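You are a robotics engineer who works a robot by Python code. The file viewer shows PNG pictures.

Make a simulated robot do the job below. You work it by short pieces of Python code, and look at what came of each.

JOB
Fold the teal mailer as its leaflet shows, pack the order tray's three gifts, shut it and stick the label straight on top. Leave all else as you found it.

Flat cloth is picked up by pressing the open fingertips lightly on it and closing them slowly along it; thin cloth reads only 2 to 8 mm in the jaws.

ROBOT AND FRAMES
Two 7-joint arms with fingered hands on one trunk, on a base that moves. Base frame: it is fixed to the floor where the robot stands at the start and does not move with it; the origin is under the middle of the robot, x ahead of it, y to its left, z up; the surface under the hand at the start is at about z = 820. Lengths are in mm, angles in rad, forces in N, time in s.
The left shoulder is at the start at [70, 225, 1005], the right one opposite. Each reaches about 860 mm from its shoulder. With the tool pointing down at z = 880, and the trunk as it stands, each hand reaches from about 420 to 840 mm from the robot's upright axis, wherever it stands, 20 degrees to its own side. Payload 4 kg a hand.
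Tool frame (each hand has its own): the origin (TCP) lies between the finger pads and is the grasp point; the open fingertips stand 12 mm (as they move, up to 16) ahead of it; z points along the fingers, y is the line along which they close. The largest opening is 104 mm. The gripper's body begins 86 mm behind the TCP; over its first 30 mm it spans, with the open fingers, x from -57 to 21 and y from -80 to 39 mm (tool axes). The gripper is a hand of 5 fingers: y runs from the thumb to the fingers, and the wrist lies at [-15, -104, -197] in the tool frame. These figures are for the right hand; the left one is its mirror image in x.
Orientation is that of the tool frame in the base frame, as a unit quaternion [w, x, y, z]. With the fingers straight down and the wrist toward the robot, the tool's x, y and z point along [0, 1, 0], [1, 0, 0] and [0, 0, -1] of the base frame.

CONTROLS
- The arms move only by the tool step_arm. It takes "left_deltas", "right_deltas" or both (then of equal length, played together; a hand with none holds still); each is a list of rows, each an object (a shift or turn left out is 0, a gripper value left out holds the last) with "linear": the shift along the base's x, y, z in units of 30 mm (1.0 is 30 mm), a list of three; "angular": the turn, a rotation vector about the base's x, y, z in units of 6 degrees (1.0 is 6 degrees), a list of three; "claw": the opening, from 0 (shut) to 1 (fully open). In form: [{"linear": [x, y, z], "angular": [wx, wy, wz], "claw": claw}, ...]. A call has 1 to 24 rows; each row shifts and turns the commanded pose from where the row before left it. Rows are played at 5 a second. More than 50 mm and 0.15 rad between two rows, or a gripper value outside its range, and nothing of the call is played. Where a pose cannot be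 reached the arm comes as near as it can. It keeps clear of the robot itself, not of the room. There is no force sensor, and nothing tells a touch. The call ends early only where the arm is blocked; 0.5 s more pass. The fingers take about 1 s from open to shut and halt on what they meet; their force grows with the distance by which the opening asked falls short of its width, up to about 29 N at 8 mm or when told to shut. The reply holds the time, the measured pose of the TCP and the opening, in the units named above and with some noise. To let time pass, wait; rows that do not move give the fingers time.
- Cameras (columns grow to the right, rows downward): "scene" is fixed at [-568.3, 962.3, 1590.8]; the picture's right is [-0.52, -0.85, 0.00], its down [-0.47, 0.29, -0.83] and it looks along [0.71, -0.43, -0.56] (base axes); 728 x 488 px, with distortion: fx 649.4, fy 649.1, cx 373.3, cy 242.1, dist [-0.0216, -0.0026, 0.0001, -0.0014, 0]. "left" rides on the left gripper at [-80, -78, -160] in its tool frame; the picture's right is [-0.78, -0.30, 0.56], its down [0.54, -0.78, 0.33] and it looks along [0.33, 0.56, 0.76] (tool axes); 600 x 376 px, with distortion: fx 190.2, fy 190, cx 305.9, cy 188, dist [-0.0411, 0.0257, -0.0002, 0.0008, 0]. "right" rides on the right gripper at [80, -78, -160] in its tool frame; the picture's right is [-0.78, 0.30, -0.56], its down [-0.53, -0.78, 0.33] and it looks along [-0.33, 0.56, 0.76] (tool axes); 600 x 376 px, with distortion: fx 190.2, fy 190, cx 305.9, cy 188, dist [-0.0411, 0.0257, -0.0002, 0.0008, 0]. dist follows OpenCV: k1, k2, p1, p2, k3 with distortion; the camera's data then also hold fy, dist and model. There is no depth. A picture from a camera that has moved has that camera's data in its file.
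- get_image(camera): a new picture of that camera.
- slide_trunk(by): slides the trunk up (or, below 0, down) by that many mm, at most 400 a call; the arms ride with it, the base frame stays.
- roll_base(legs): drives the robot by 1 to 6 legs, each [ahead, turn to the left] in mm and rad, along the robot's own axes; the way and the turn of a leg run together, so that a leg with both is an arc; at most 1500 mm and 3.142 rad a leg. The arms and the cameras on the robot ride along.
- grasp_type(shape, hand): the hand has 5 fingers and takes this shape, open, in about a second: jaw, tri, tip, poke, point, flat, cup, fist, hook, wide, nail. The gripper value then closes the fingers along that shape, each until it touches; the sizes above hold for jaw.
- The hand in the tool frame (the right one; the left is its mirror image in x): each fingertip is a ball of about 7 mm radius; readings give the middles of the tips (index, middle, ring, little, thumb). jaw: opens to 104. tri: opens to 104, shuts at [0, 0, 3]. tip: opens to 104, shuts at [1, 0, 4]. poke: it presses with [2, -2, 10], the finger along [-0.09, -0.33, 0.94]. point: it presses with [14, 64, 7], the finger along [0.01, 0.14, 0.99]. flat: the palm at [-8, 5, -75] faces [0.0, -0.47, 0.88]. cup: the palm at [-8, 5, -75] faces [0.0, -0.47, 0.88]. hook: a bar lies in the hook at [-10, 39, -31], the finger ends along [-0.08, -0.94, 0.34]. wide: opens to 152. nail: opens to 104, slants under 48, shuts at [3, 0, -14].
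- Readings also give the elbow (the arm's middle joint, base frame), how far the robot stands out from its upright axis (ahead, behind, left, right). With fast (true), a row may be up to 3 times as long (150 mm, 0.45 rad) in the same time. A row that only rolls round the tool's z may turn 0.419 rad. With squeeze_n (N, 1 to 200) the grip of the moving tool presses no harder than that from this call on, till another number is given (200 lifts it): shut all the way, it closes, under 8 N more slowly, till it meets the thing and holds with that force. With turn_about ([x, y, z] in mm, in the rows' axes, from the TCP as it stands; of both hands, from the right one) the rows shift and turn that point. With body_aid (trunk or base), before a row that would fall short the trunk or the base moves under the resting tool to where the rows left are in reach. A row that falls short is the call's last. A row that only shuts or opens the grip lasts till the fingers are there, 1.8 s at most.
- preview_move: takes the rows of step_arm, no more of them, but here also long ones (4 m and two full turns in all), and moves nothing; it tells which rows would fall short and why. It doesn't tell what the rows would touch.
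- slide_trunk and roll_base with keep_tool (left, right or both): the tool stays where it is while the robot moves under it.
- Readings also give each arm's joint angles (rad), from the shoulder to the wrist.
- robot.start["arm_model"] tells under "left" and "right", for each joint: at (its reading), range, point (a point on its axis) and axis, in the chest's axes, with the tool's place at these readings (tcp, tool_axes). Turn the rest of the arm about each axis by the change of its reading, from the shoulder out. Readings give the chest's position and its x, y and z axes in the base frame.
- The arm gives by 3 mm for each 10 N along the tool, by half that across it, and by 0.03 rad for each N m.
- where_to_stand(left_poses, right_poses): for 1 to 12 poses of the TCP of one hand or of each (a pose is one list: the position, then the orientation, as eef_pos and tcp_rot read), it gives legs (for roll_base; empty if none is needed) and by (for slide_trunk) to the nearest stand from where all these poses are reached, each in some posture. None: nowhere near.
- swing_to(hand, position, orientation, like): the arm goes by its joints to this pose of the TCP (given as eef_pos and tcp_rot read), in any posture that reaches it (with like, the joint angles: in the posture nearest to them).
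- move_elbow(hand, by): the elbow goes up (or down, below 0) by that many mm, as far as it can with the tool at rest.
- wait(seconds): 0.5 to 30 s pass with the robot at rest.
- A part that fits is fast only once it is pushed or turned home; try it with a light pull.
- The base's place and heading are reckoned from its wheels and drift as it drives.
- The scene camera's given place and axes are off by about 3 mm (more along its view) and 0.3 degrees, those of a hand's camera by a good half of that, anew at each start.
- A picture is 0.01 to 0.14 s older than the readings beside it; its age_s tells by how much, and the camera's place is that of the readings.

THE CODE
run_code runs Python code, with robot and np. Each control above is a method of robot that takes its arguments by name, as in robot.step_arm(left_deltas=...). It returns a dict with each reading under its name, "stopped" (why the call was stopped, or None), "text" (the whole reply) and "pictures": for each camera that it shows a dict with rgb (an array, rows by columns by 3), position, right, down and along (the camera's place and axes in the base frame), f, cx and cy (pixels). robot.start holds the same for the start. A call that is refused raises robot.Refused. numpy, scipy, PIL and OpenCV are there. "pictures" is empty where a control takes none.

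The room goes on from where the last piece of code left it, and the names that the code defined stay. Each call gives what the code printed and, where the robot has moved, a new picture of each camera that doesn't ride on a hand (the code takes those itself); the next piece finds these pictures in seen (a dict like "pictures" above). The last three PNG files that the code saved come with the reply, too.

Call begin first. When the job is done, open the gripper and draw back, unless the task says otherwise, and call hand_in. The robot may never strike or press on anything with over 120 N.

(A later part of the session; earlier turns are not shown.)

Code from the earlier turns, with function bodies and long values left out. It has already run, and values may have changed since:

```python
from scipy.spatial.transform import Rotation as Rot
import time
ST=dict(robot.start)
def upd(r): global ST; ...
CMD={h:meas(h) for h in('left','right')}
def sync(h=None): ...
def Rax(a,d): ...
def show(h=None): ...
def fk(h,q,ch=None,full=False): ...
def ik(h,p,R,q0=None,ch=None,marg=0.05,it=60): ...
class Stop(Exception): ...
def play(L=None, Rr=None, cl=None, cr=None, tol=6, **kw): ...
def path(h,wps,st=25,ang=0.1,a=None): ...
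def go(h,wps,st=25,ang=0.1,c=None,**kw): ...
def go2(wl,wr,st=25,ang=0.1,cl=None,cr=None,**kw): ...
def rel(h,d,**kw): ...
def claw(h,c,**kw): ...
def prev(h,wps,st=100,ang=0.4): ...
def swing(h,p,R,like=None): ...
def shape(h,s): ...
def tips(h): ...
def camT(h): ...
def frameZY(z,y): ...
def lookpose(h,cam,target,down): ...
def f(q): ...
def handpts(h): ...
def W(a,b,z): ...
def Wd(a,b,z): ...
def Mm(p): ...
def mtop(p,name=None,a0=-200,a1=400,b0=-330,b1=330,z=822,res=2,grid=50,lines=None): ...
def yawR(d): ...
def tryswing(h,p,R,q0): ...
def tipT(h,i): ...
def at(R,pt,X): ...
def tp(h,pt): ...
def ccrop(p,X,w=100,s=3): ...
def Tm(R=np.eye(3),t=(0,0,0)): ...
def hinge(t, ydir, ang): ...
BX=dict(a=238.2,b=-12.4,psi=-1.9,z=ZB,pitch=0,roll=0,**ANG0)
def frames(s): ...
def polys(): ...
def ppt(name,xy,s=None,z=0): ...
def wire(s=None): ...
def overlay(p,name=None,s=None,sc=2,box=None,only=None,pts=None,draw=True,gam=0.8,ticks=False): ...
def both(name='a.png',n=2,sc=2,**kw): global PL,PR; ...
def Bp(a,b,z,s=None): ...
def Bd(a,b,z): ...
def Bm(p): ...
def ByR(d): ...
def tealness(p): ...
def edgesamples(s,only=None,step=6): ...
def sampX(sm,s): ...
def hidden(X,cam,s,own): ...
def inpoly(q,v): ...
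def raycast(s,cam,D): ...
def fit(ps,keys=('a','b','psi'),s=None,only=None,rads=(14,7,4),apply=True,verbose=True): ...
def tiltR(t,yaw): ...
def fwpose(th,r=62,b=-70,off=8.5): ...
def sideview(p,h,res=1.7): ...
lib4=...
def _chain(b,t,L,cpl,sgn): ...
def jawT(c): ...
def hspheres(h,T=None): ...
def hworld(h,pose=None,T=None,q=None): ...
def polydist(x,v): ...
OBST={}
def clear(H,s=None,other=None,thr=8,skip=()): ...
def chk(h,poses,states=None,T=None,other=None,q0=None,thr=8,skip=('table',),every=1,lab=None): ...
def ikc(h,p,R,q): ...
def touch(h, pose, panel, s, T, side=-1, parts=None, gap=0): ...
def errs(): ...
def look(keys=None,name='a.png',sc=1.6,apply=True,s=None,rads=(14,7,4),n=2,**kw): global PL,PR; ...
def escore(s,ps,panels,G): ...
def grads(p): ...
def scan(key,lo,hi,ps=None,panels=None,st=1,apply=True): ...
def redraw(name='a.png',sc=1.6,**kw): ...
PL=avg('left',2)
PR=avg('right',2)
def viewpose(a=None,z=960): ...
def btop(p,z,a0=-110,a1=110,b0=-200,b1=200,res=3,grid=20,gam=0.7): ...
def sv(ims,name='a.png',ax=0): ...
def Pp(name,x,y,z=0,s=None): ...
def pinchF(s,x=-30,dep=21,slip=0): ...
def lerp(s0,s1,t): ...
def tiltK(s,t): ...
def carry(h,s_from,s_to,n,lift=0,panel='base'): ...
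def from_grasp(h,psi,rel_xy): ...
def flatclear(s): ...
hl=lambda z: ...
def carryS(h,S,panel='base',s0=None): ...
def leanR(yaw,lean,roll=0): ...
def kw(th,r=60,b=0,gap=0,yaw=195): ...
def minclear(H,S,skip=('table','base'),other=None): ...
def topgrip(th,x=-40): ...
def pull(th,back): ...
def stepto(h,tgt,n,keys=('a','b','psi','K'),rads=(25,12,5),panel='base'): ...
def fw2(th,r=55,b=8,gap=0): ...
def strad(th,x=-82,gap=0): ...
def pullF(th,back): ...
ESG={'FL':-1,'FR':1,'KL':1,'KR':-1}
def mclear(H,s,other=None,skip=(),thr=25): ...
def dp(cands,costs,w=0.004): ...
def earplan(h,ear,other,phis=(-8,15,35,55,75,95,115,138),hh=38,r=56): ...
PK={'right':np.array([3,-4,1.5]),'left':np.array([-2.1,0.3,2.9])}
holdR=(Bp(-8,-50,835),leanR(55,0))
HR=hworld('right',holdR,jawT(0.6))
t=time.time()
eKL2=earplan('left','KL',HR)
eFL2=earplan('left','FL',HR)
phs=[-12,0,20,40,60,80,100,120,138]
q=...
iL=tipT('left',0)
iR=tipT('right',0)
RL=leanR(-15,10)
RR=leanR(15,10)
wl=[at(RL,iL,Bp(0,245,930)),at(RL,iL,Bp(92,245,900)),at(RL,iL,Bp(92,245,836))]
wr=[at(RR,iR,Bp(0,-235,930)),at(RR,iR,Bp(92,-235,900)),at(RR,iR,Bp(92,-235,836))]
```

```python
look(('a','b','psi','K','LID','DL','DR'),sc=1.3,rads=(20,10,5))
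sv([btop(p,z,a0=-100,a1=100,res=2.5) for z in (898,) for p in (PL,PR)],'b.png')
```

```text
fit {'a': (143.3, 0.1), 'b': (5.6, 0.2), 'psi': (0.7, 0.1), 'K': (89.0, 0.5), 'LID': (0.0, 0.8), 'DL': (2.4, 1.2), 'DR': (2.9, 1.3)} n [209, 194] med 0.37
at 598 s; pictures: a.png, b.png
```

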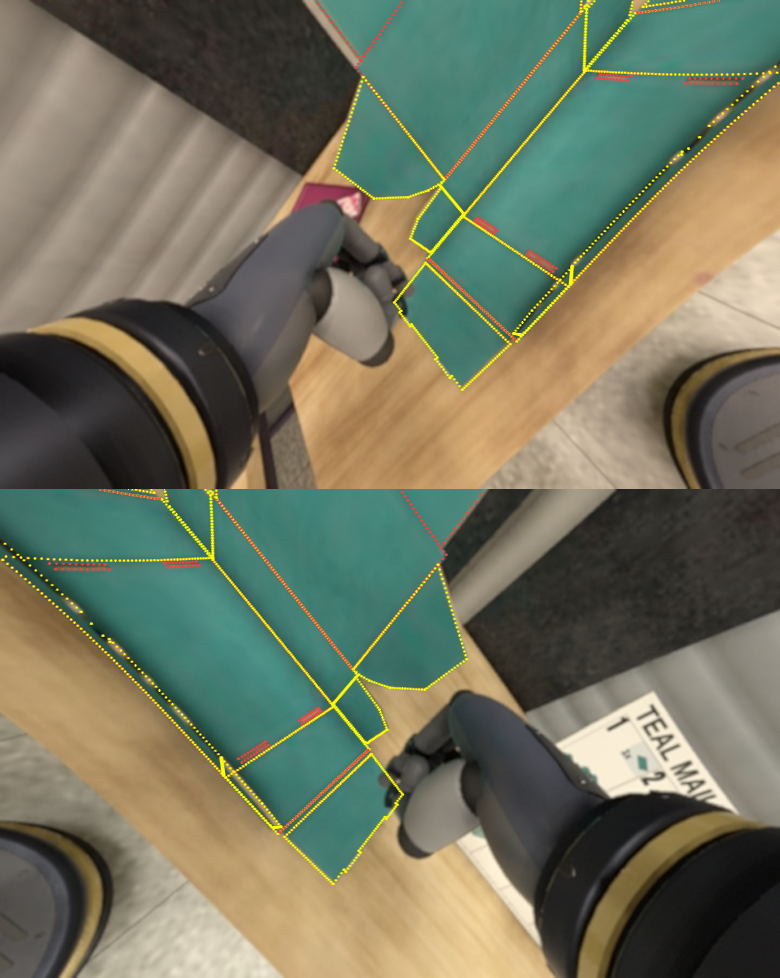

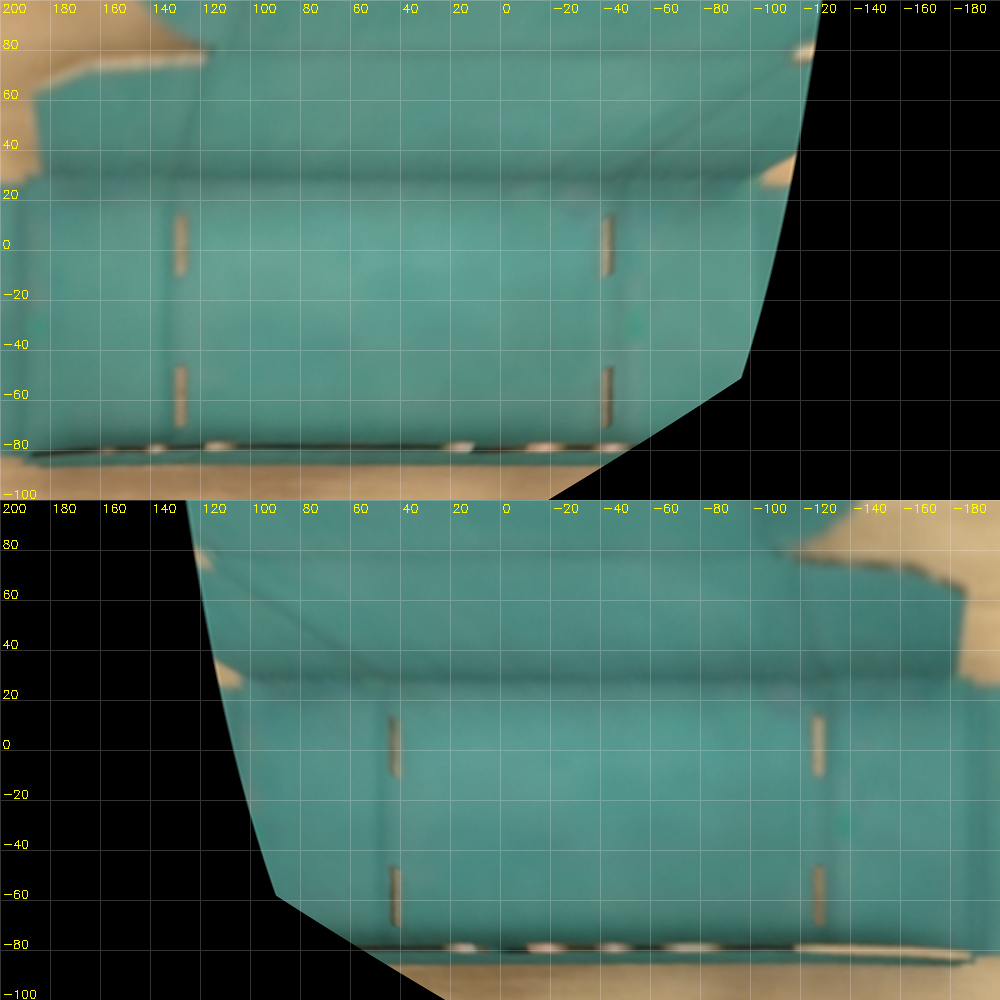

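```python
BX.update(DL=0,DR=0,LID=0,K=89.3)
wl=[at(RL,iL,Bp(0,245,930)),at(RL,iL,Bp(90,245,900)),at(RL,iL,Bp(90,245,836))];wr=[at(RR,iR,Bp(0,-232,930)),at(RR,iR,Bp(90,-232,900)),at(RR,iR,Bp(90,-232,836))]
go2(wl,wr,st=20,tol=9)
go2([at(RL,iL,Bp(90,245,826.5))],[at(RR,iR,Bp(90,-232,826.5))],st=4,tol=9);print(Bm(tips('left'))[0],Bm(tips('right'))[0])
BX.update(a=53,b=8,psi=0)
go2([at(RL,iL,Bp(77,245,826.5))],[at(RR,iR,Bp(77,-232,826.5))],st=6,tol=9)
go2([at(RL,iL,Bp(85,245,830)),at(RL,iL,Bp(85,250,900)),(Bp(20,235,940),ByR(-25))],[at(RR,iR,Bp(85,-232,830)),at(RR,iR,Bp(85,-240,900)),(Bp(20,-235,940),ByR(25))],st=15,tol=9)
r=upd(robot.slide_trunk(by=-70,keep_tool='both'));upd(robot.wait(seconds=1));show();sync()
look(('a','b','psi','K','LID'),sc=1.3,rads=(20,10,5));
```

```text
[ 91.6 241.8 827.8] [  91.6 -234.6  827.9]
left pos [ 49.1 716.5 940.8] err [ 1.5 -2.5  0.8] rerr [ 0.3 -0.   0. ] grip 0.0 elbow [-286.5, 952.3, 1135.3] q [1.442, 1.227, -1.459, 2.182, 1.152, -1.051, 0.649]
right pos [153.6 262.5 938.1] err [ 1.8  1.8 -1.9] rerr [ 0.2 -0.1  0.2] grip 0.0 elbow [-81.2, -77.1, 1093.3] q [1.133, 1.154, -1.101, 2.094, 1.18, -1.121, 0.457]
fit {'a': (56.5, 0.1), 'b': (9.5, 0.2), 'psi': (-0.8, 0.0), 'K': (92.2, 0.4), 'LID': (-1.3, 0.7)} n [216, 244] med 0.83
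at 612 s; pictures: scene, a.png
```

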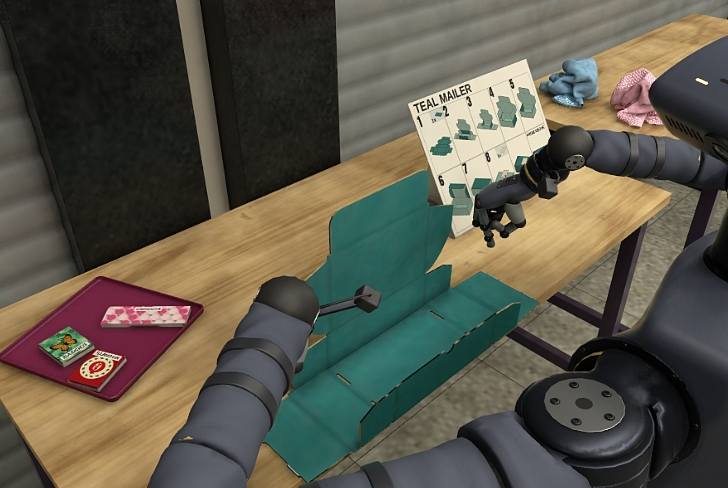

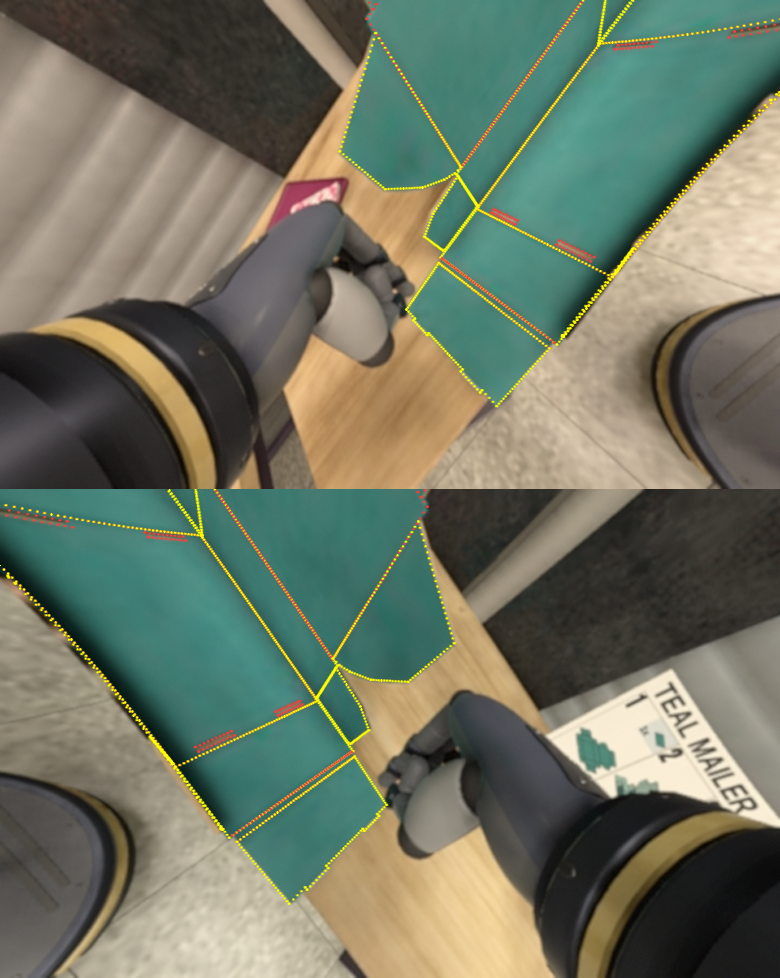

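```python
QN=np.array([1.15,0.8,-1.3,1.8,1.0,-1.1,0.3])
def ikcost(h,ps):
    q,e=ik(h,ps[0],ps[1],QN,it=25,marg=0.12)
    if e>1: return 100+e
    el=fk(h,q,full=True)[2][3]
    return max(0,900-el[2])*0.2
def earplan(h,ear,other,phis=(-10,15,35,55,75,95,115,138),hh=38,r=56):
    g=1 if h=='left' else -1
    grid=[(g*y,l) for y in range(-120,1,15) for l in (10,25,40,55)]
    C=[];K=[]
    for ph in phis:
        s=dict(BX,**{ear:max(ph,0)});X=Pp(ear,ESG[ear]*hh,r,-9.5,dict(BX,**{ear:ph}));cs=[];ks=[]
        for y,l in grid:
            ps=at(leanR(y,l),PK[h],X);H=hworld(h,ps,'poke')
            c=clear(H,s,other,thr=14,skip=(('It',ear),));m=min([v+(15 if k=='Im-'+ear else 10 if k.endswith('-'+ear) else 0) for k,v in c.items()]+[14])
            k=(14-m)**2*0.1;cs.append(ps);ks.append(k+(ikcost(h,ps) if k<40 else 100))
        C.append(cs);K.append(ks)
    idx=dp(C,K);print(ear,[(grid[j],round(float(K[i][j]),1)) for i,j in enumerate(idx)])
    Y=[grid[j][0] for j in idx];L=[grid[j][1] for j in idx]
    return lambda ph,off=9.5,dh=0,dr=0:at(leanR(np.interp(ph,phis,Y),np.interp(ph,phis,L)),PK[h],Pp(ear,ESG[ear]*(hh+dh),r+dr,-off,dict(BX,**{ear:ph})))
go('right',[(Bp(-30,-280,960),ByR(5))],st=25,tol=9);shape('right','jaw');claw('right',0.6)
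holdR=(Bp(0,-45,835),leanR(62,0));HR=hworld('right',holdR,jawT(0.6));print(clear(HR,thr=15,skip=('table','base')))
eK=earplan('left','KL',HR);BX['KL']=92;eF=earplan('left','FL',HR);BX['KL']=0
q=chk('left',[eK(p) for p in phs],[dict(BX,KL=max(p,0)) for p in phs],T='poke',other=HR,lab=phs,thr=8,skip=())
q=chk('left',[eF(p) for p in phs],[dict(BX,KL=92,FL=max(p,0)) for p in phs],T='poke',other=HR,lab=phs,thr=8,skip=(),q0=q)
```

```text
right jaw [[6.1, 56.8, 3.5], [-11.6, 52.1, 4.9], [-26.4, 49.9, 1.5], [-43.6, 48.1, -15.3], [0.2, -56.8, 3.3]] 94.2
{'Lm-K': 6, 'Lp-K': 6, 'Lt-K': 7, 'Lp-LID': 10, 'palm-LID': 13, 'Lm-LID': 15}
KL [((-90, 55), 0.1), ((-90, 55), 0.0), ((-90, 55), 0.0), ((-90, 55), 0.0), ((-90, 55), 0.0), ((-90, 55), 0.0), ((-75, 55), 0.0), ((-60, 55), 0.0)]
FL [((-60, 55), 0.0), ((-60, 55), 0.1), ((-60, 55), 0.0), ((-60, 55), 0.0), ((-60, 55), 0.0), ((-60, 55), 0.0), ((-60, 55), 0.0), ((-75, 40), 0.9)]
-12 ik 0.0 mg 0.38 {'Tm-KL': 4, 'Tt-KL': 5}
0 ik 0.0 mg 0.46 {'Im-KL': -1, 'It-KL': 0, 'Tm-KL': 1, 'Tt-KL': 2, 'Ip-KL': 4}
20 ik 0.0 mg 0.46 {'It-KL': 0, 'Im-KL': 0, 'Ip-KL': 6, 'Tm-KL': 6, 'Tt-KL': 7}
40 ik 0.0 mg 0.48 {'Im-KL': 0, 'It-KL': 1, 'Ip-KL': 8}
60 ik 0.0 mg 0.5 {'Im-KL': 1, 'It-KL': 1}
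80 ik 0.0 mg 0.54 {'Im-KL': 1, 'It-KL': 1}
100 ik 0.0 mg 0.63 {'Im-KL': 1, 'It-KL': 1}
120 ik 0.0 mg 0.82 {'Im-KL': 1, 'It-KL': 1, 'Mm-KL': 7, 'Mp-KL': 7}
138 ik 0.0 mg 0.71 {'Im-KL': 1, 'It-KL': 1, 'Mm-KL': 6, 'Mp-KL': 6}
-12 ik 0.0 mg 0.44 {'Rm-FL': 7, 'Rp-FL': 7, 'Mm-FL': 8, 'Mp-FL': 8}
0 ik 0.0 mg 0.47 {'Mm-FL': 0, 'Mp-FL': 0, 'It-FL': 1, 'Im-FL': 1, 'Ip-FL': 8}
20 ik 0.0 mg 0.52 {'Im-FL': 1, 'It-FL': 1, 'Mm-FL': 4, 'Mp-FL': 4}
40 ik 0.0 mg 0.55 {'Im-FL': 1, 'It-FL': 1, 'Mm-FL': 8, 'Mp-FL': 8}
60 ik 0.0 mg 0.57 {'Im-FL': 1, 'It-FL': 1}
80 ik 0.0 mg 0.58 {'Im-FL': 0, 'It-FL': 1, 'Ip-FL': 8}
100 ik 0.0 mg 0.57 {'Im-FL': 0, 'It-FL': 1, 'Ip-FL': 6}
120 ik 0.0 mg 0.55 {'Im-FL': -1, 'It-FL': 0, 'Ip-FL': 3, 'Tm-FL': 6, 'Tt-FL': 7}
138 ik 0.0 mg 0.56 {'Im-FL': -2, 'It-FL': -1, 'Ip-FL': 2, 'Tm-FL': 2, 'Tt-FL': 3}
at 616 s; pictures: scene
```

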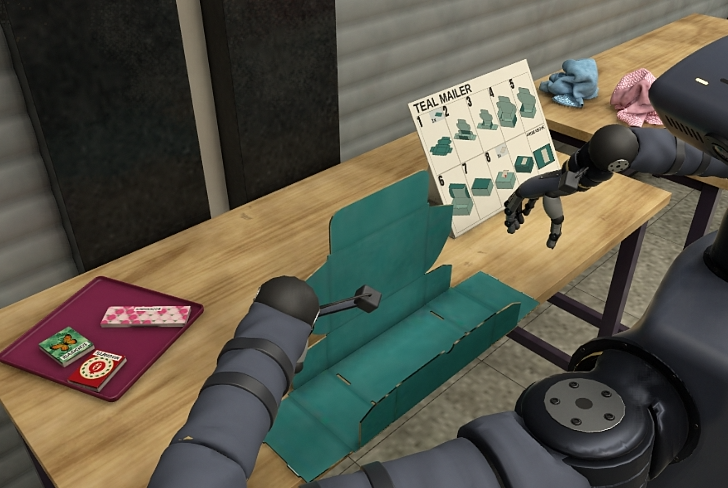

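```python
def hold(h,a,b,yaw,c=0.6,depth=7,zt=935):
    R=leanR(yaw,0);w=[(Bp(a-12,b,zt),R),Bp(a-5,b,860),Bp(a,b,841)]
    P=path(h,w);bad=[(i,c_) for i,p in enumerate(P) for c_ in [clear(hworld(h,p,jawT(c)),other=hworld('left' if h=='right' else 'right'),thr=2,skip=('table','base'))] if c_]
    if bad: print('HOLD PATH',bad);raise Stop()
    go(h,w,st=22,tol=9,c=c);go(h,[Bp(a,b,835-depth)],st=4,tol=14);print('hold',errs())
def safe(h,P,T=None,thr=3,s=None,skip=('table',)):
    o=hworld('left' if h=='right' else 'right');q=np.array(ST[h+'_joint angles']);bad=[]
    for i,p in enumerate(P):
        q,e=ikc(h,p[0],p[1],q);c=clear(hworld(h,p,T,q),s,o,thr=thr,skip=skip)
        if c or e>3: bad.append((i,round(e),dict(list(c.items())[:4])))
    if bad: print('UNSAFE',len(P),bad[:6]);raise Stop()
def gos(h,w,st=22,ang=0.1,T=None,thr=3,skip=('table',),**kw):
    safe(h,path(h,w,st,ang),T,thr,skip=skip);kw.setdefault('tol',9);return go(h,w,st=st,ang=ang,**kw)
def pl(h,P,**kw): kw.setdefault('tol',12);return play(**{('L' if h=='left' else 'Rr'):P},**kw)
hold('right',-7,-45,62)
e0=eK(-22)
gos('left',[(e0[0]+Bd(-30,70,50),e0[1]),(e0[0]+Bd(0,55,0),e0[1]),e0],thr=2)
pl('left',[eK(p) for p in range(-18,71,4)]);print(errs())
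BX['KL']=70;look(None,name='b.png',sc=1.2)
pl('left',[eK(p) for p in range(74,139,4)]);print(errs());upd(robot.wait(seconds=1))
BX['KL']=135;look(('K',),apply=False,sc=1.4);scan('KL',115,150,apply=False)
```

```text
hold [[-1.6, 0.4, 0.2], [0.7, 0.0, 5.4]]
[[2.2, 4.7, 1.6], [-2.6, 0.6, 7.3]]
[[2.4, 5.7, 0.2], [0.8, -1.9, 6.5]]
fit {'K': (94.6, 0.1)} n [33, 20] med 1.58
scan KL [(123.0, 0.14), (118.0, 0.07), (150.0, 0.04)]
at 636 s; pictures: scene, b.png, a.png
```

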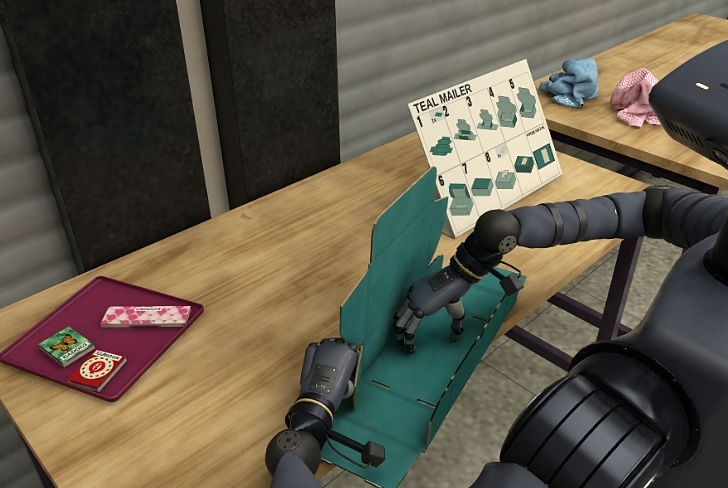

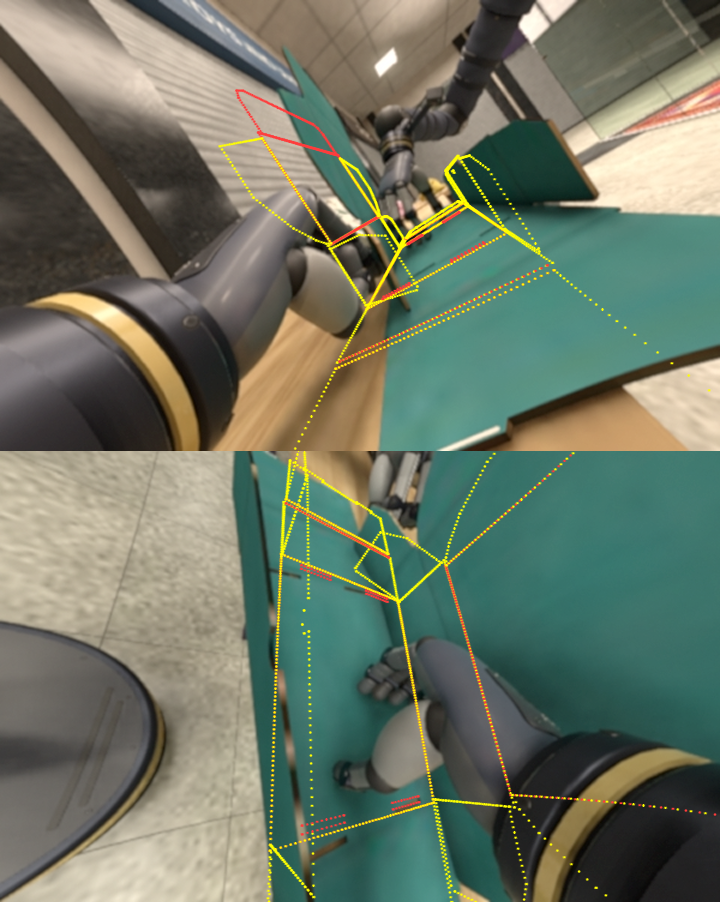

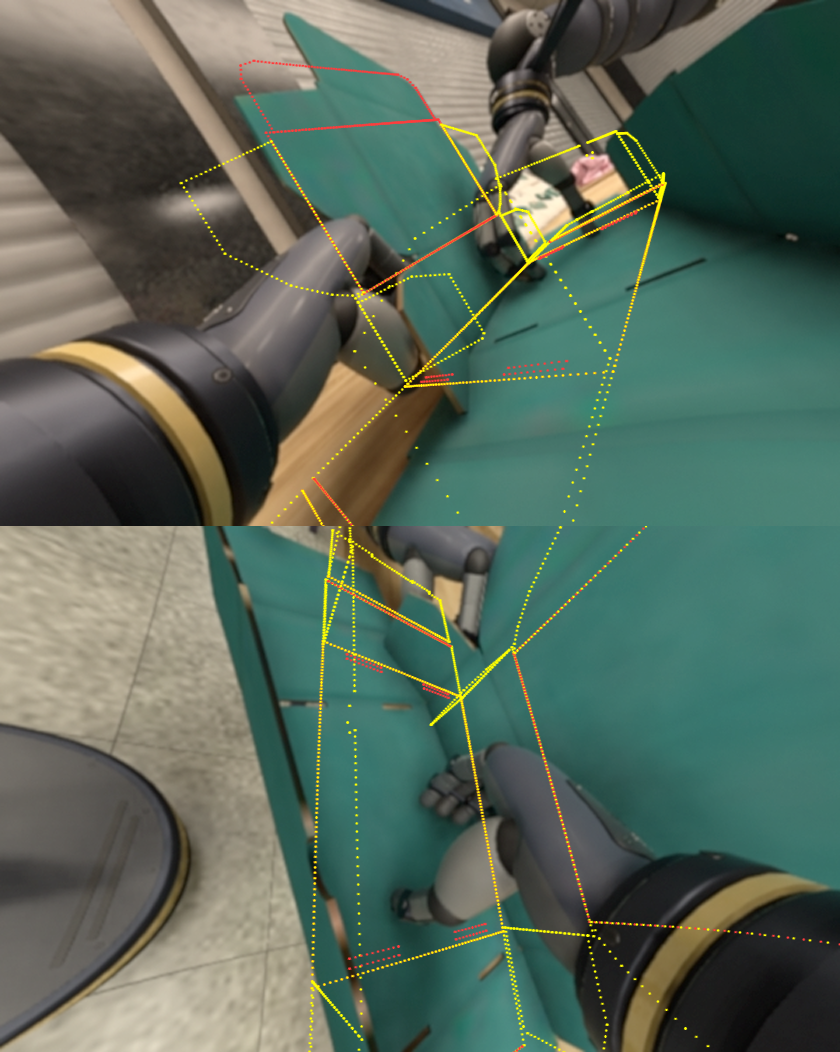

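```python
p=CMD['left'][0]
go('left',[p+Wd(8,25,0),p+Wd(10,150,20),(p+Wd(-20,200,110),leanR(-50,20))],st=15,tol=12)
BX.update(KL=10,psi=18,a=45,b=8,K=92)
look(('a','b','psi','K','KL'),sc=1.4,rads=(30,20,10,5));print(errs(),Bm(tips('right')))
```

```text
fit {'a': (37.7, 0.1), 'b': (-32.6, 0.3), 'psi': (15.8, 0.1), 'K': (91.2, 0.1), 'KL': (8.2, 0.4)} n [254, 169] med 0.91
[[2.3, -1.2, -0.1], [0.9, 0.2, 5.5]] [[ 32.5  22.8 830.2]
 [ 44.6  12.3 831. ]
 [ 57.5   3.7 833.2]
 [ 70.4  -7.9 846.4]
 [-17.3 -36.9 830. ]]
at 640 s; pictures: scene, a.png
```

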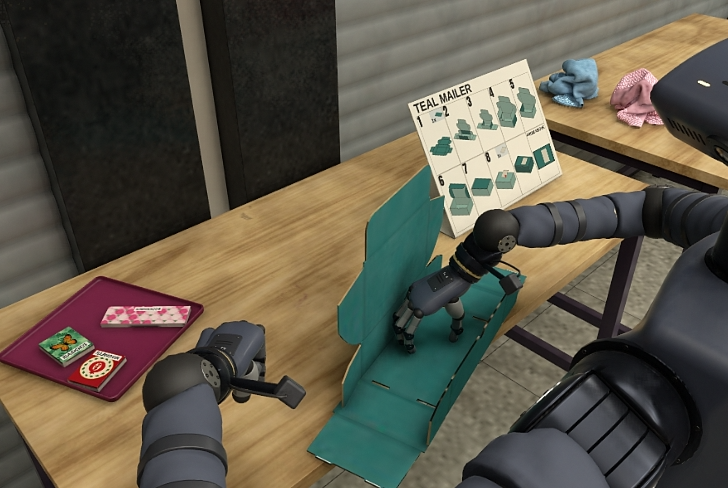

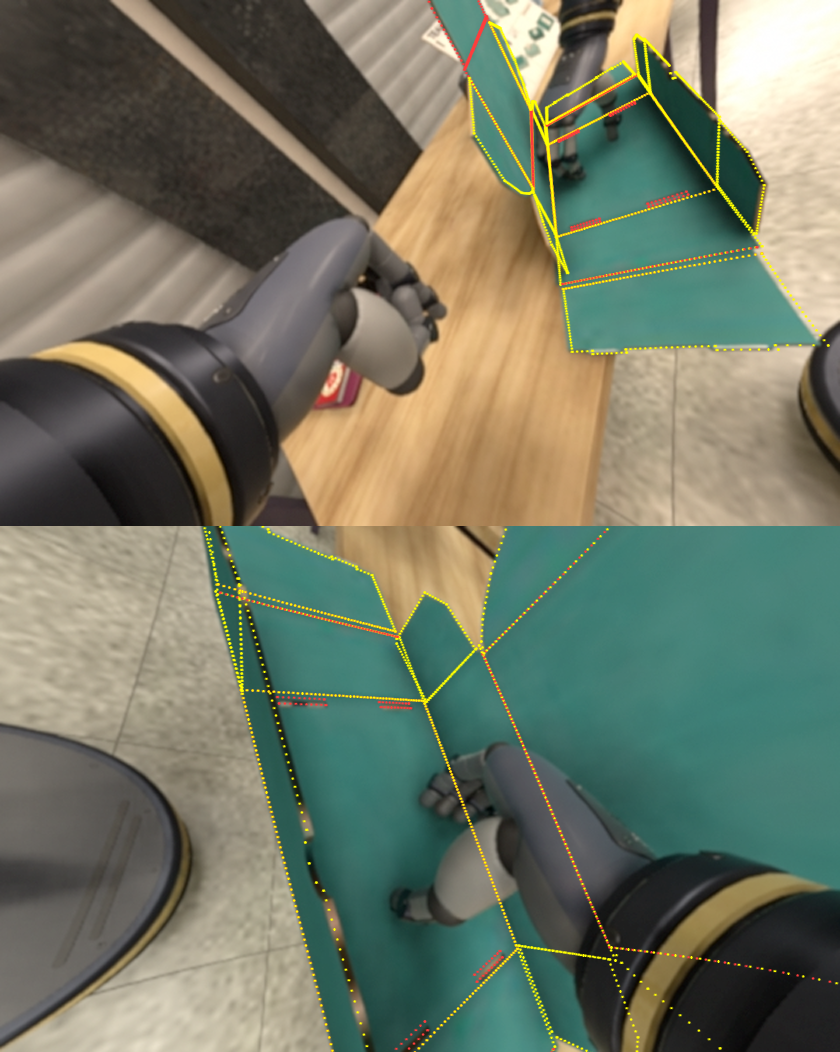

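```python
BX.update(F=88)
go('right',[CMD['right'][0]+[0,0,15],CMD['right'][0]+Bd(-15,0,45),CMD['right'][0]+Bd(-25,0,115)],st=12,tol=12)
look(('a','b','psi','K'),sc=1.2,name='b.png');scan('F',80,100,panels=['F','FL','FR'],apply=False)
P0=pinchF(BX,x=-25)
gos('right',[(P0[0]+[0,0,55],P0[1])],c=0.35,T=jawT(0.4));upd(robot.wait(seconds=0.5));assert ST['right_grip_width']>30
go('right',[P0],st=12,tol=6);claw('right',0,squeeze_n=22,tol=9);upd(robot.wait(seconds=0.5));print(Bm(tips('right')),errs())
rel('right',[0,0,2],tol=9);look(('a','b','psi','K'),sc=1.2)
stepto('right',dict(BX,a=80,b=-10,psi=14),12)
stepto('right',dict(BX,a=82,b=0,psi=14),6)
```

```text
fit {'a': (38.3, 0.1), 'b': (-33.4, 0.2), 'psi': (15.8, 0.0), 'K': (91.6, 0.1)} n [287, 270] med 0.65
scan F [(89.0, 10.29), (80.0, 8.55), (100.0, 4.02)]
UNSAFE 8 [(7, 9, {})]
Traceback (most recent call last):
  File "code86", line 6, in <module>
    gos('right',[(P0[0]+[0,0,55],P0[1])],c=0.35,T=jawT(0.4));upd(robot.wait(seconds=0.5));assert ST['right_grip_width']>30
    ~~~^^^^^^^^^^^^^^^^^^^^^^^^^^^^^^^^^^^^^^^^^^^^^^^^^^^^^
  File "code84", line 14, in gos
    safe(h,path(h,w,st,ang),T,thr,skip=skip);kw.setdefault('tol',9);return go(h,w,st=st,ang=ang,**kw)
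    ~~~~^^^^^^^^^^^^^^^^^^^^^^^^^^^^^^^^^^^^
  File "code84", line 12, in safe
    if bad: print('UNSAFE',len(P),bad[:6]);raise Stop()
                                           ^^^^^^^^^^^^
Stop
at 643 s; pictures: scene, b.png
```

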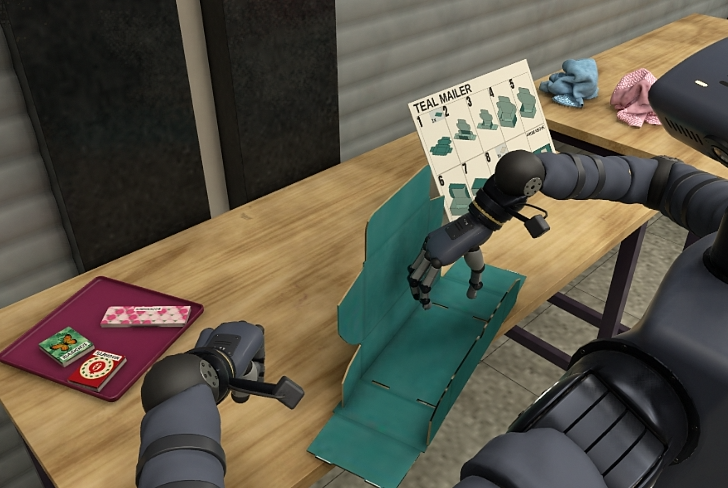

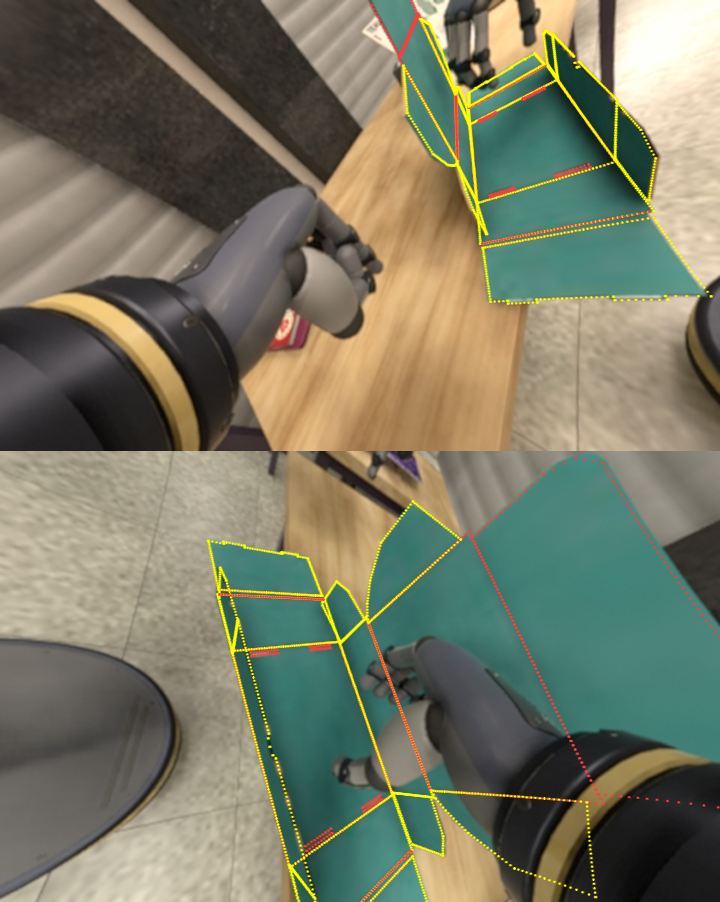

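```python
def trunk(by):
    r=upd(robot.slide_trunk(by=by,keep_tool='both'));upd(robot.wait(seconds=1));print('trunk',r['stopped'],ST['chest position'],errs());sync()
trunk(80)
BX['F']=89
P0=pinchF(BX,x=-25)
gos('right',[(P0[0]+[0,0,45],P0[1])],c=0.35,T=jawT(0.4));upd(robot.wait(seconds=0.5));assert ST['right_grip_width']>30
go('right',[P0],st=12,tol=6);claw('right',0,squeeze_n=22,tol=9);upd(robot.wait(seconds=0.5));print(Bm(tips('right')),errs())
rel('right',[0,0,2],tol=9);look(('a','b','psi','K'),sc=1.2)
stepto('right',dict(BX,a=80,b=-10,psi=14),12)
stepto('right',dict(BX,a=82,b=0,psi=14),6)
```

```text
trunk None [-384.5, 397.1, 1223.5] [[2.4, -0.9, -1.7], [0.6, -0.5, -1.1]]
[[-75.4 -21.9 871.5]
 [-75.5 -36.6 873. ]
 [-75.9 -54.9 875.9]
 [-76.5 -68.4 888.7]
 [-86.7 -26.9 872.8]] [[-0.1, 0.0, 0.1], [-0.7, -1.7, 1.5]]
fit {'a': (36.6, 0.1), 'b': (-40.9, 0.3), 'psi': (11.0, 0.0), 'K': (91.9, 0.1)} n [249, 188] med 0.61
fit {'a': (80.2, 0.1), 'b': (-10.3, 0.3), 'psi': (11.5, 0.0), 'K': (91.9, 0.1)} n [320, 199] med 0.56
  clear (240, 56) hand yaw 18.8
fit {'a': (82.3, 0.2), 'b': (-1.5, 0.4), 'psi': (13.2, 0.0), 'K': (92.4, 0.1)} n [298, 198] med 0.78
  clear (243, 63) hand yaw 21.3
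at 656 s; pictures: scene, a.png
```

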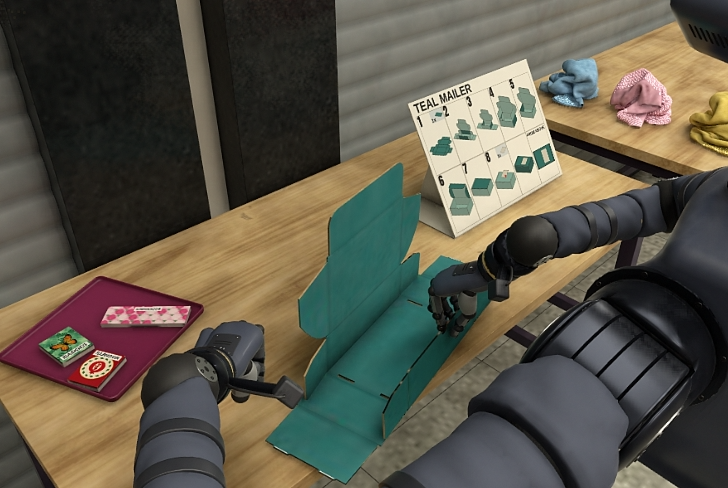

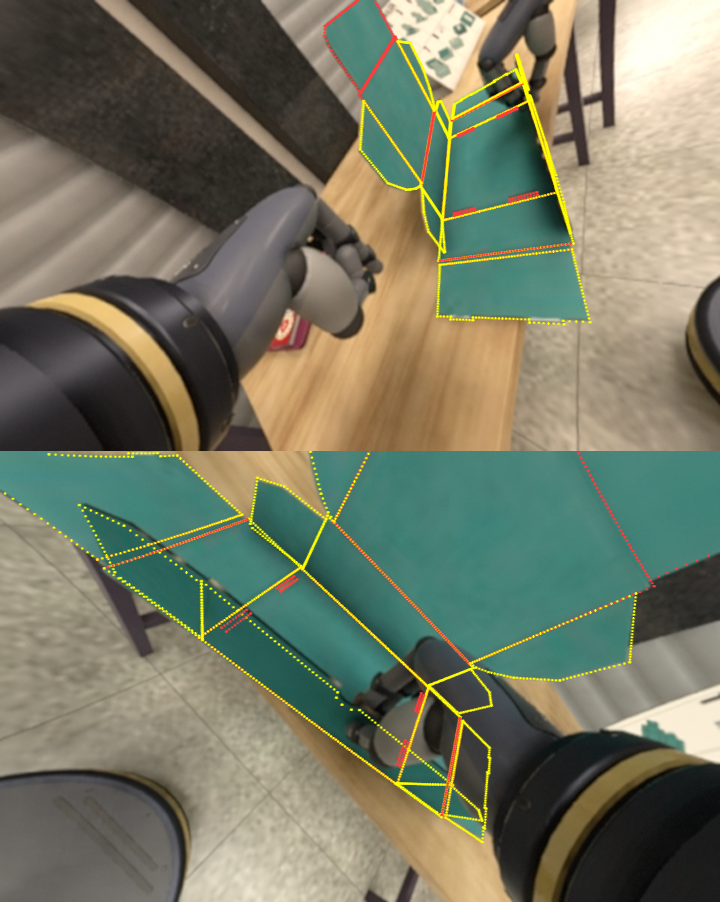

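```python
lib4=lib4.replace("    mid=(c[0]+c[1])/2;cap('Tp'","    if T[4][2]<-33 and abs(T[4][1])<12: c=[c[0],np.array([10,-42,-52.]),np.array([12,-20,-22.]),T[4]]\n    mid=(c[0]+c[1])/2;cap('Tp'")
_ob=dict(OBST);exec(lib4);OBST.update(_ob)
claw('right',0.4,squeeze_n=200);upd(robot.wait(seconds=0.5));assert ST['right_grip_width']>30
rel('right',[0,0,55],st=15,tol=9)
look(('a','b','psi','K'),sc=1.2);scan('F',80,100,panels=['F','FL','FR'],ps=[PR])
holdR=(Bp(0,-25,835),leanR(80,0));HR=hworld('right',holdR,jawT(1));print(clear(HR,thr=15,skip=('table','base')),ikcost('right',holdR))
def earR(y,l,ro): return leanR(y,l)@Rax([0,0,1],ro)
def earplan(h,ear,other,phis=(-10,15,35,55,75,95,115,138),hh=40,r=55,ch=None,skip=()):
    g=1 if h=='left' else -1
    grid=[(g*y,l,g*ro) for y in range(-135,1,15) for l in (20,40,55,70) for ro in (-30,0,30)]
    C=[];K=[]
    for ph in phis:
        s=dict(BX,**{ear:max(ph,BX[ear])});X=Pp(ear,ESG[ear]*hh,r,-9.5,dict(BX,**{ear:ph}));cs=[];ks=[]
        for y,l,ro in grid:
            ps=at(earR(y,l,ro),PK[h],X);H=hworld(h,ps,'poke')
            c=clear(H,s,other,thr=14,skip=(('It',ear),)+tuple(skip));m=min([v+(11 if k=='Im-'+ear else 3 if k.endswith('-'+ear) else 3) for k,v in c.items()]+[14])
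            k=(14-m)**2*0.1;cs.append(ps);ks.append(k+(ikcost(h,ps) if k<12 else 100))
        C.append(cs);K.append(ks)
    idx=dp(C,K);print(ear,[(grid[j],round(float(K[i][j]),1)) for i,j in enumerate(idx)])
    G=np.array([grid[j] for j in idx])
    return lambda ph,off=9.5,dh=0,dr=0:at(earR(*[np.interp(ph,phis,G[:,i]) for i in range(3)]),PK[h],Pp(ear,ESG[ear]*(hh+dh),r+dr,-off,dict(BX,**{ear:ph})))
hold('right',0,-25,80,c=1,depth=10,zt=925)
trunk(-110);CMD['right']=(Bp(0,-25,825),CMD['right'][1])
eK=earplan('left','KL',HR)
q=chk('left',[eK(p) for p in phs],[dict(BX,KL=max(p,8)) for p in phs],T='poke',other=HR,lab=phs,thr=12,skip=())
```

```text
fit {'a': (81.0, 0.2), 'b': (-0.4, 0.3), 'psi': (13.3, 0.0), 'K': (93.2, 0.1)} n [281, 219] med 0.76
scan F [(90.0, 6.41), (80.0, 3.01)]
{'Lm-K': 12, 'Lp-K': 12, 'palm-LID': 12, 'Lt-K': 13, 'Lp-LID': 13} 0.0
hold [[-0.2, 0.1, 0.9], [-0.3, 1.1, 8.6]]
trunk None [-386.3, 395.7, 1116.0] [[-1.1, 0.0, -0.3], [-0.5, 0.9, 8.7]]
KL [((-105, 55, 0), 0.0), ((-105, 55, 0), 0.9), ((-105, 55, 0), 0.4), ((-105, 55, 0), 0.4), ((-105, 55, 0), 0.4), ((-90, 55, 0), 0.4), ((-60, 55, 30), 0.4), ((-45, 55, 30), 0.9)]
-12 ik 0.0 mg 0.45 {}
0 ik 0.0 mg 0.44 {'Im-KL': 8, 'It-KL': 8}
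20 ik 0.0 mg 0.46 {'Im-KL': 0, 'It-KL': 1, 'Ip-KL': 9}
40 ik 0.0 mg 0.49 {'Im-KL': 1, 'It-KL': 1, 'Ip-KL': 10}
60 ik 0.0 mg 0.53 {'Im-KL': 1, 'It-KL': 1, 'Ip-KL': 11}
80 ik 0.0 mg 0.62 {'Im-KL': 1, 'It-KL': 2, 'Mm-KL': 11, 'Ip-KL': 11, 'Mp-KL': 11}
100 ik 0.0 mg 0.75 {'It-KL': 1, 'Im-KL': 1, 'Mm-KL': 9, 'Mp-KL': 9, 'Ip-KL': 11}
120 ik 0.0 mg 0.52 {'Im-KL': 1, 'It-KL': 2, 'Mm-KL': 9, 'Mp-KL': 9}
138 ik 0.0 mg 0.43 {'It-KL': 2, 'Im-KL': 2, 'Mm-KL': 8, 'Mp-KL': 8, 'Rp-KL': 12, 'Rm-KL': 12}
at 668 s; pictures: scene, a.png
```

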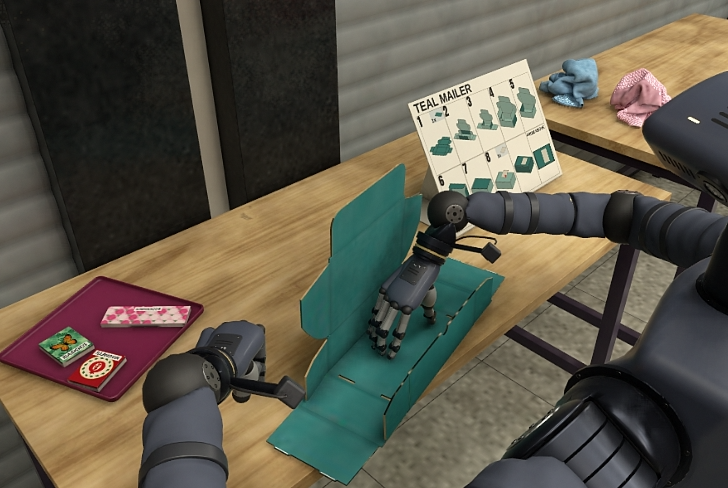

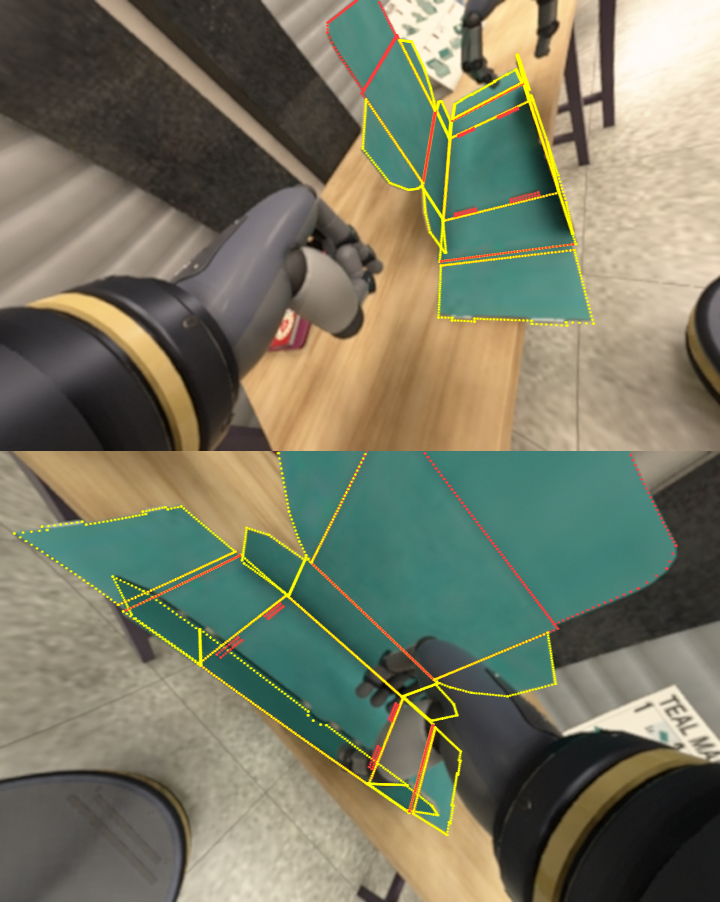

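```python
look(('a','b','psi','K'),sc=1.2);B0=dict(BX)
e0=eK(-10)
gos('left',[(e0[0]+Bd(-10,90,70),e0[1]),(e0[0]+Bd(10,55,0),e0[1]),e0],thr=2)
for tt in ((-5,0,5,10,15,20,25),(29,33,37,41,45)):
    pl('left',[eK(p) for p in tt]);BX['KL']=tt[-1]-3
    s=look(('a','b','psi','K','KL'),apply=False,sc=1.4);print(errs(),ST['left_fingertips'][0])
    if abs(s['psi']-B0['psi'])>2.5:break
```

```text
fit {'a': (81.2, 0.2), 'b': (-1.7, 0.3), 'psi': (13.3, 0.1), 'K': (93.1, 0.1)} n [382, 225] med 1.13
fit {'a': (81.1, 0.1), 'b': (-6.3, 0.3), 'psi': (13.6, 0.0), 'K': (99.0, 0.1), 'KL': (16.7, 0.9)} n [347, 204] med 0.61
[[2.8, 3.4, 1.7], [-0.6, -0.8, 8.2]] [-2.6, -0.1, 4.1]
fit {'a': (74.8, 0.2), 'b': (-7.6, 0.5), 'psi': (17.2, 0.1), 'K': (98.6, 0.1), 'KL': (15.2, 0.7)} n [345, 193] med 0.72
[[3.0, 5.3, 3.5], [-1.6, 1.5, 10.0]] [-1.9, -0.8, 2.8]
at 681 s; pictures: scene, a.png
```

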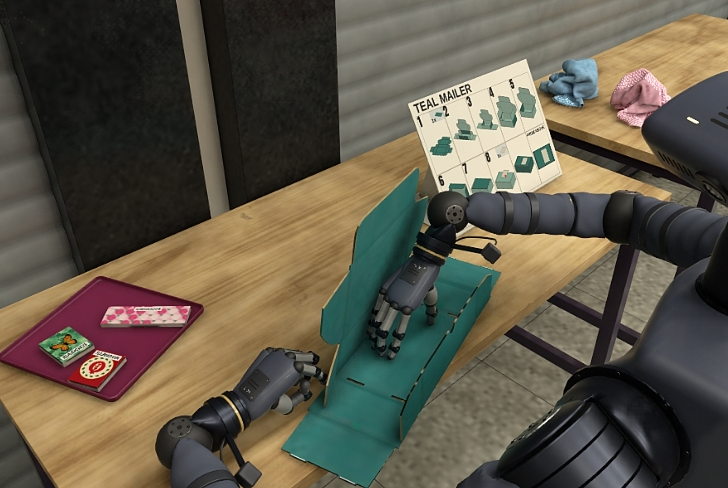

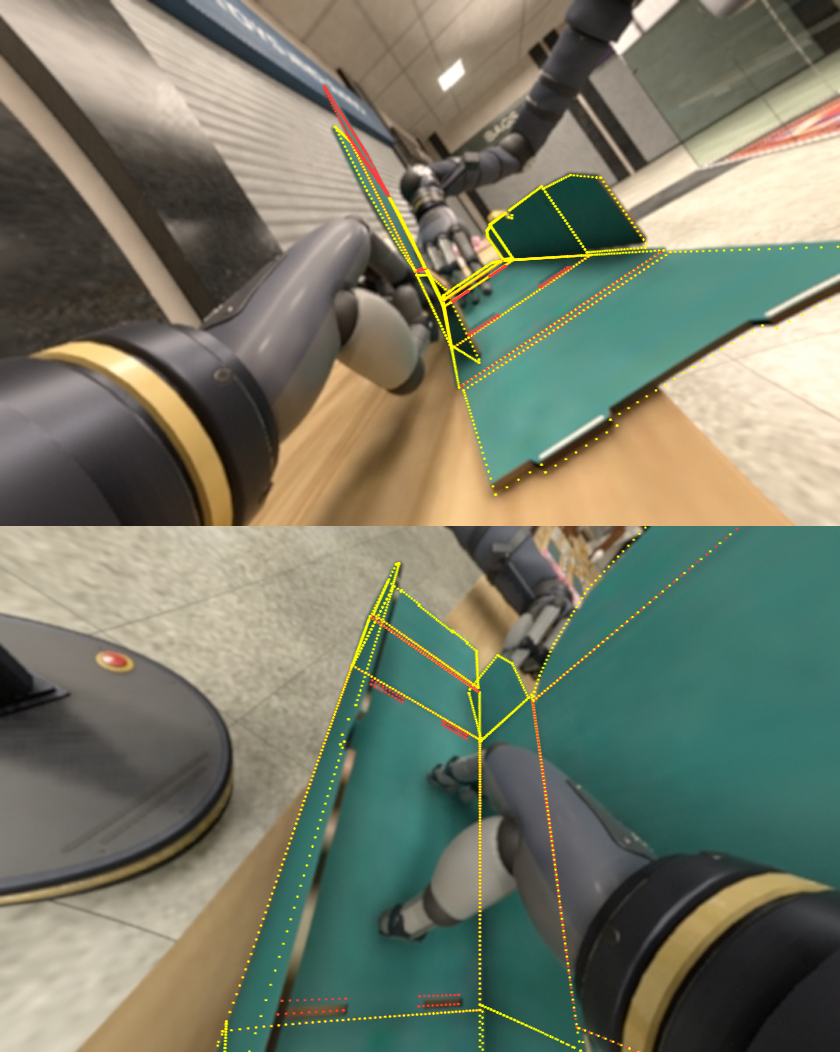

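```python
pl('left',[eK(p) for p in (35,25,15,5,-5,-12)])
go('left',[CMD['left'][0]+Bd(10,60,10)],st=15,tol=12)
go('right',[CMD['right'][0]+[0,0,22]],st=8,tol=12)
BX.update(a=76,b=-6,psi=16.5,K=93,KL=8)
look(('a','b','psi','K','KL'),sc=1.3)
for a in (10,14,18,22):
    print(a,clear(hworld('right',(Bp(a,-20,835),leanR(82,0)),jawT(1)),dict(BX,K=88),thr=12,skip=('table','base')))
```

```text
fit {'a': (73.7, 0.2), 'b': (-12.3, 0.4), 'psi': (17.8, 0.1), 'K': (94.9, 0.1), 'KL': (8.8, 0.8)} n [466, 202] med 0.87
10 {'Lt-K': 8, 'Lm-K': 8, 'Lp-K': 9, 'palm-LID': 10, 'Lp-LID': 11}
14 {'Lt-K': 4, 'Lm-K': 4, 'Lp-K': 5, 'palm-LID': 6, 'Lp-LID': 7, 'palm-K': 9}
18 {'Lt-K': 0, 'Lm-K': 0, 'Lp-K': 1, 'palm-LID': 2, 'Lp-LID': 3, 'palm-K': 6, 'Lm-LID': 12}
22 {'Lm-K': -4, 'Lt-K': -4, 'Lp-K': -3, 'palm-LID': -2, 'Lp-LID': -1, 'palm-K': 3, 'Rm-K': 9, 'Rp-K': 10, 'Rt-K': 10, 'Lm-LID': 10}
at 691 s; pictures: scene, a.png
```

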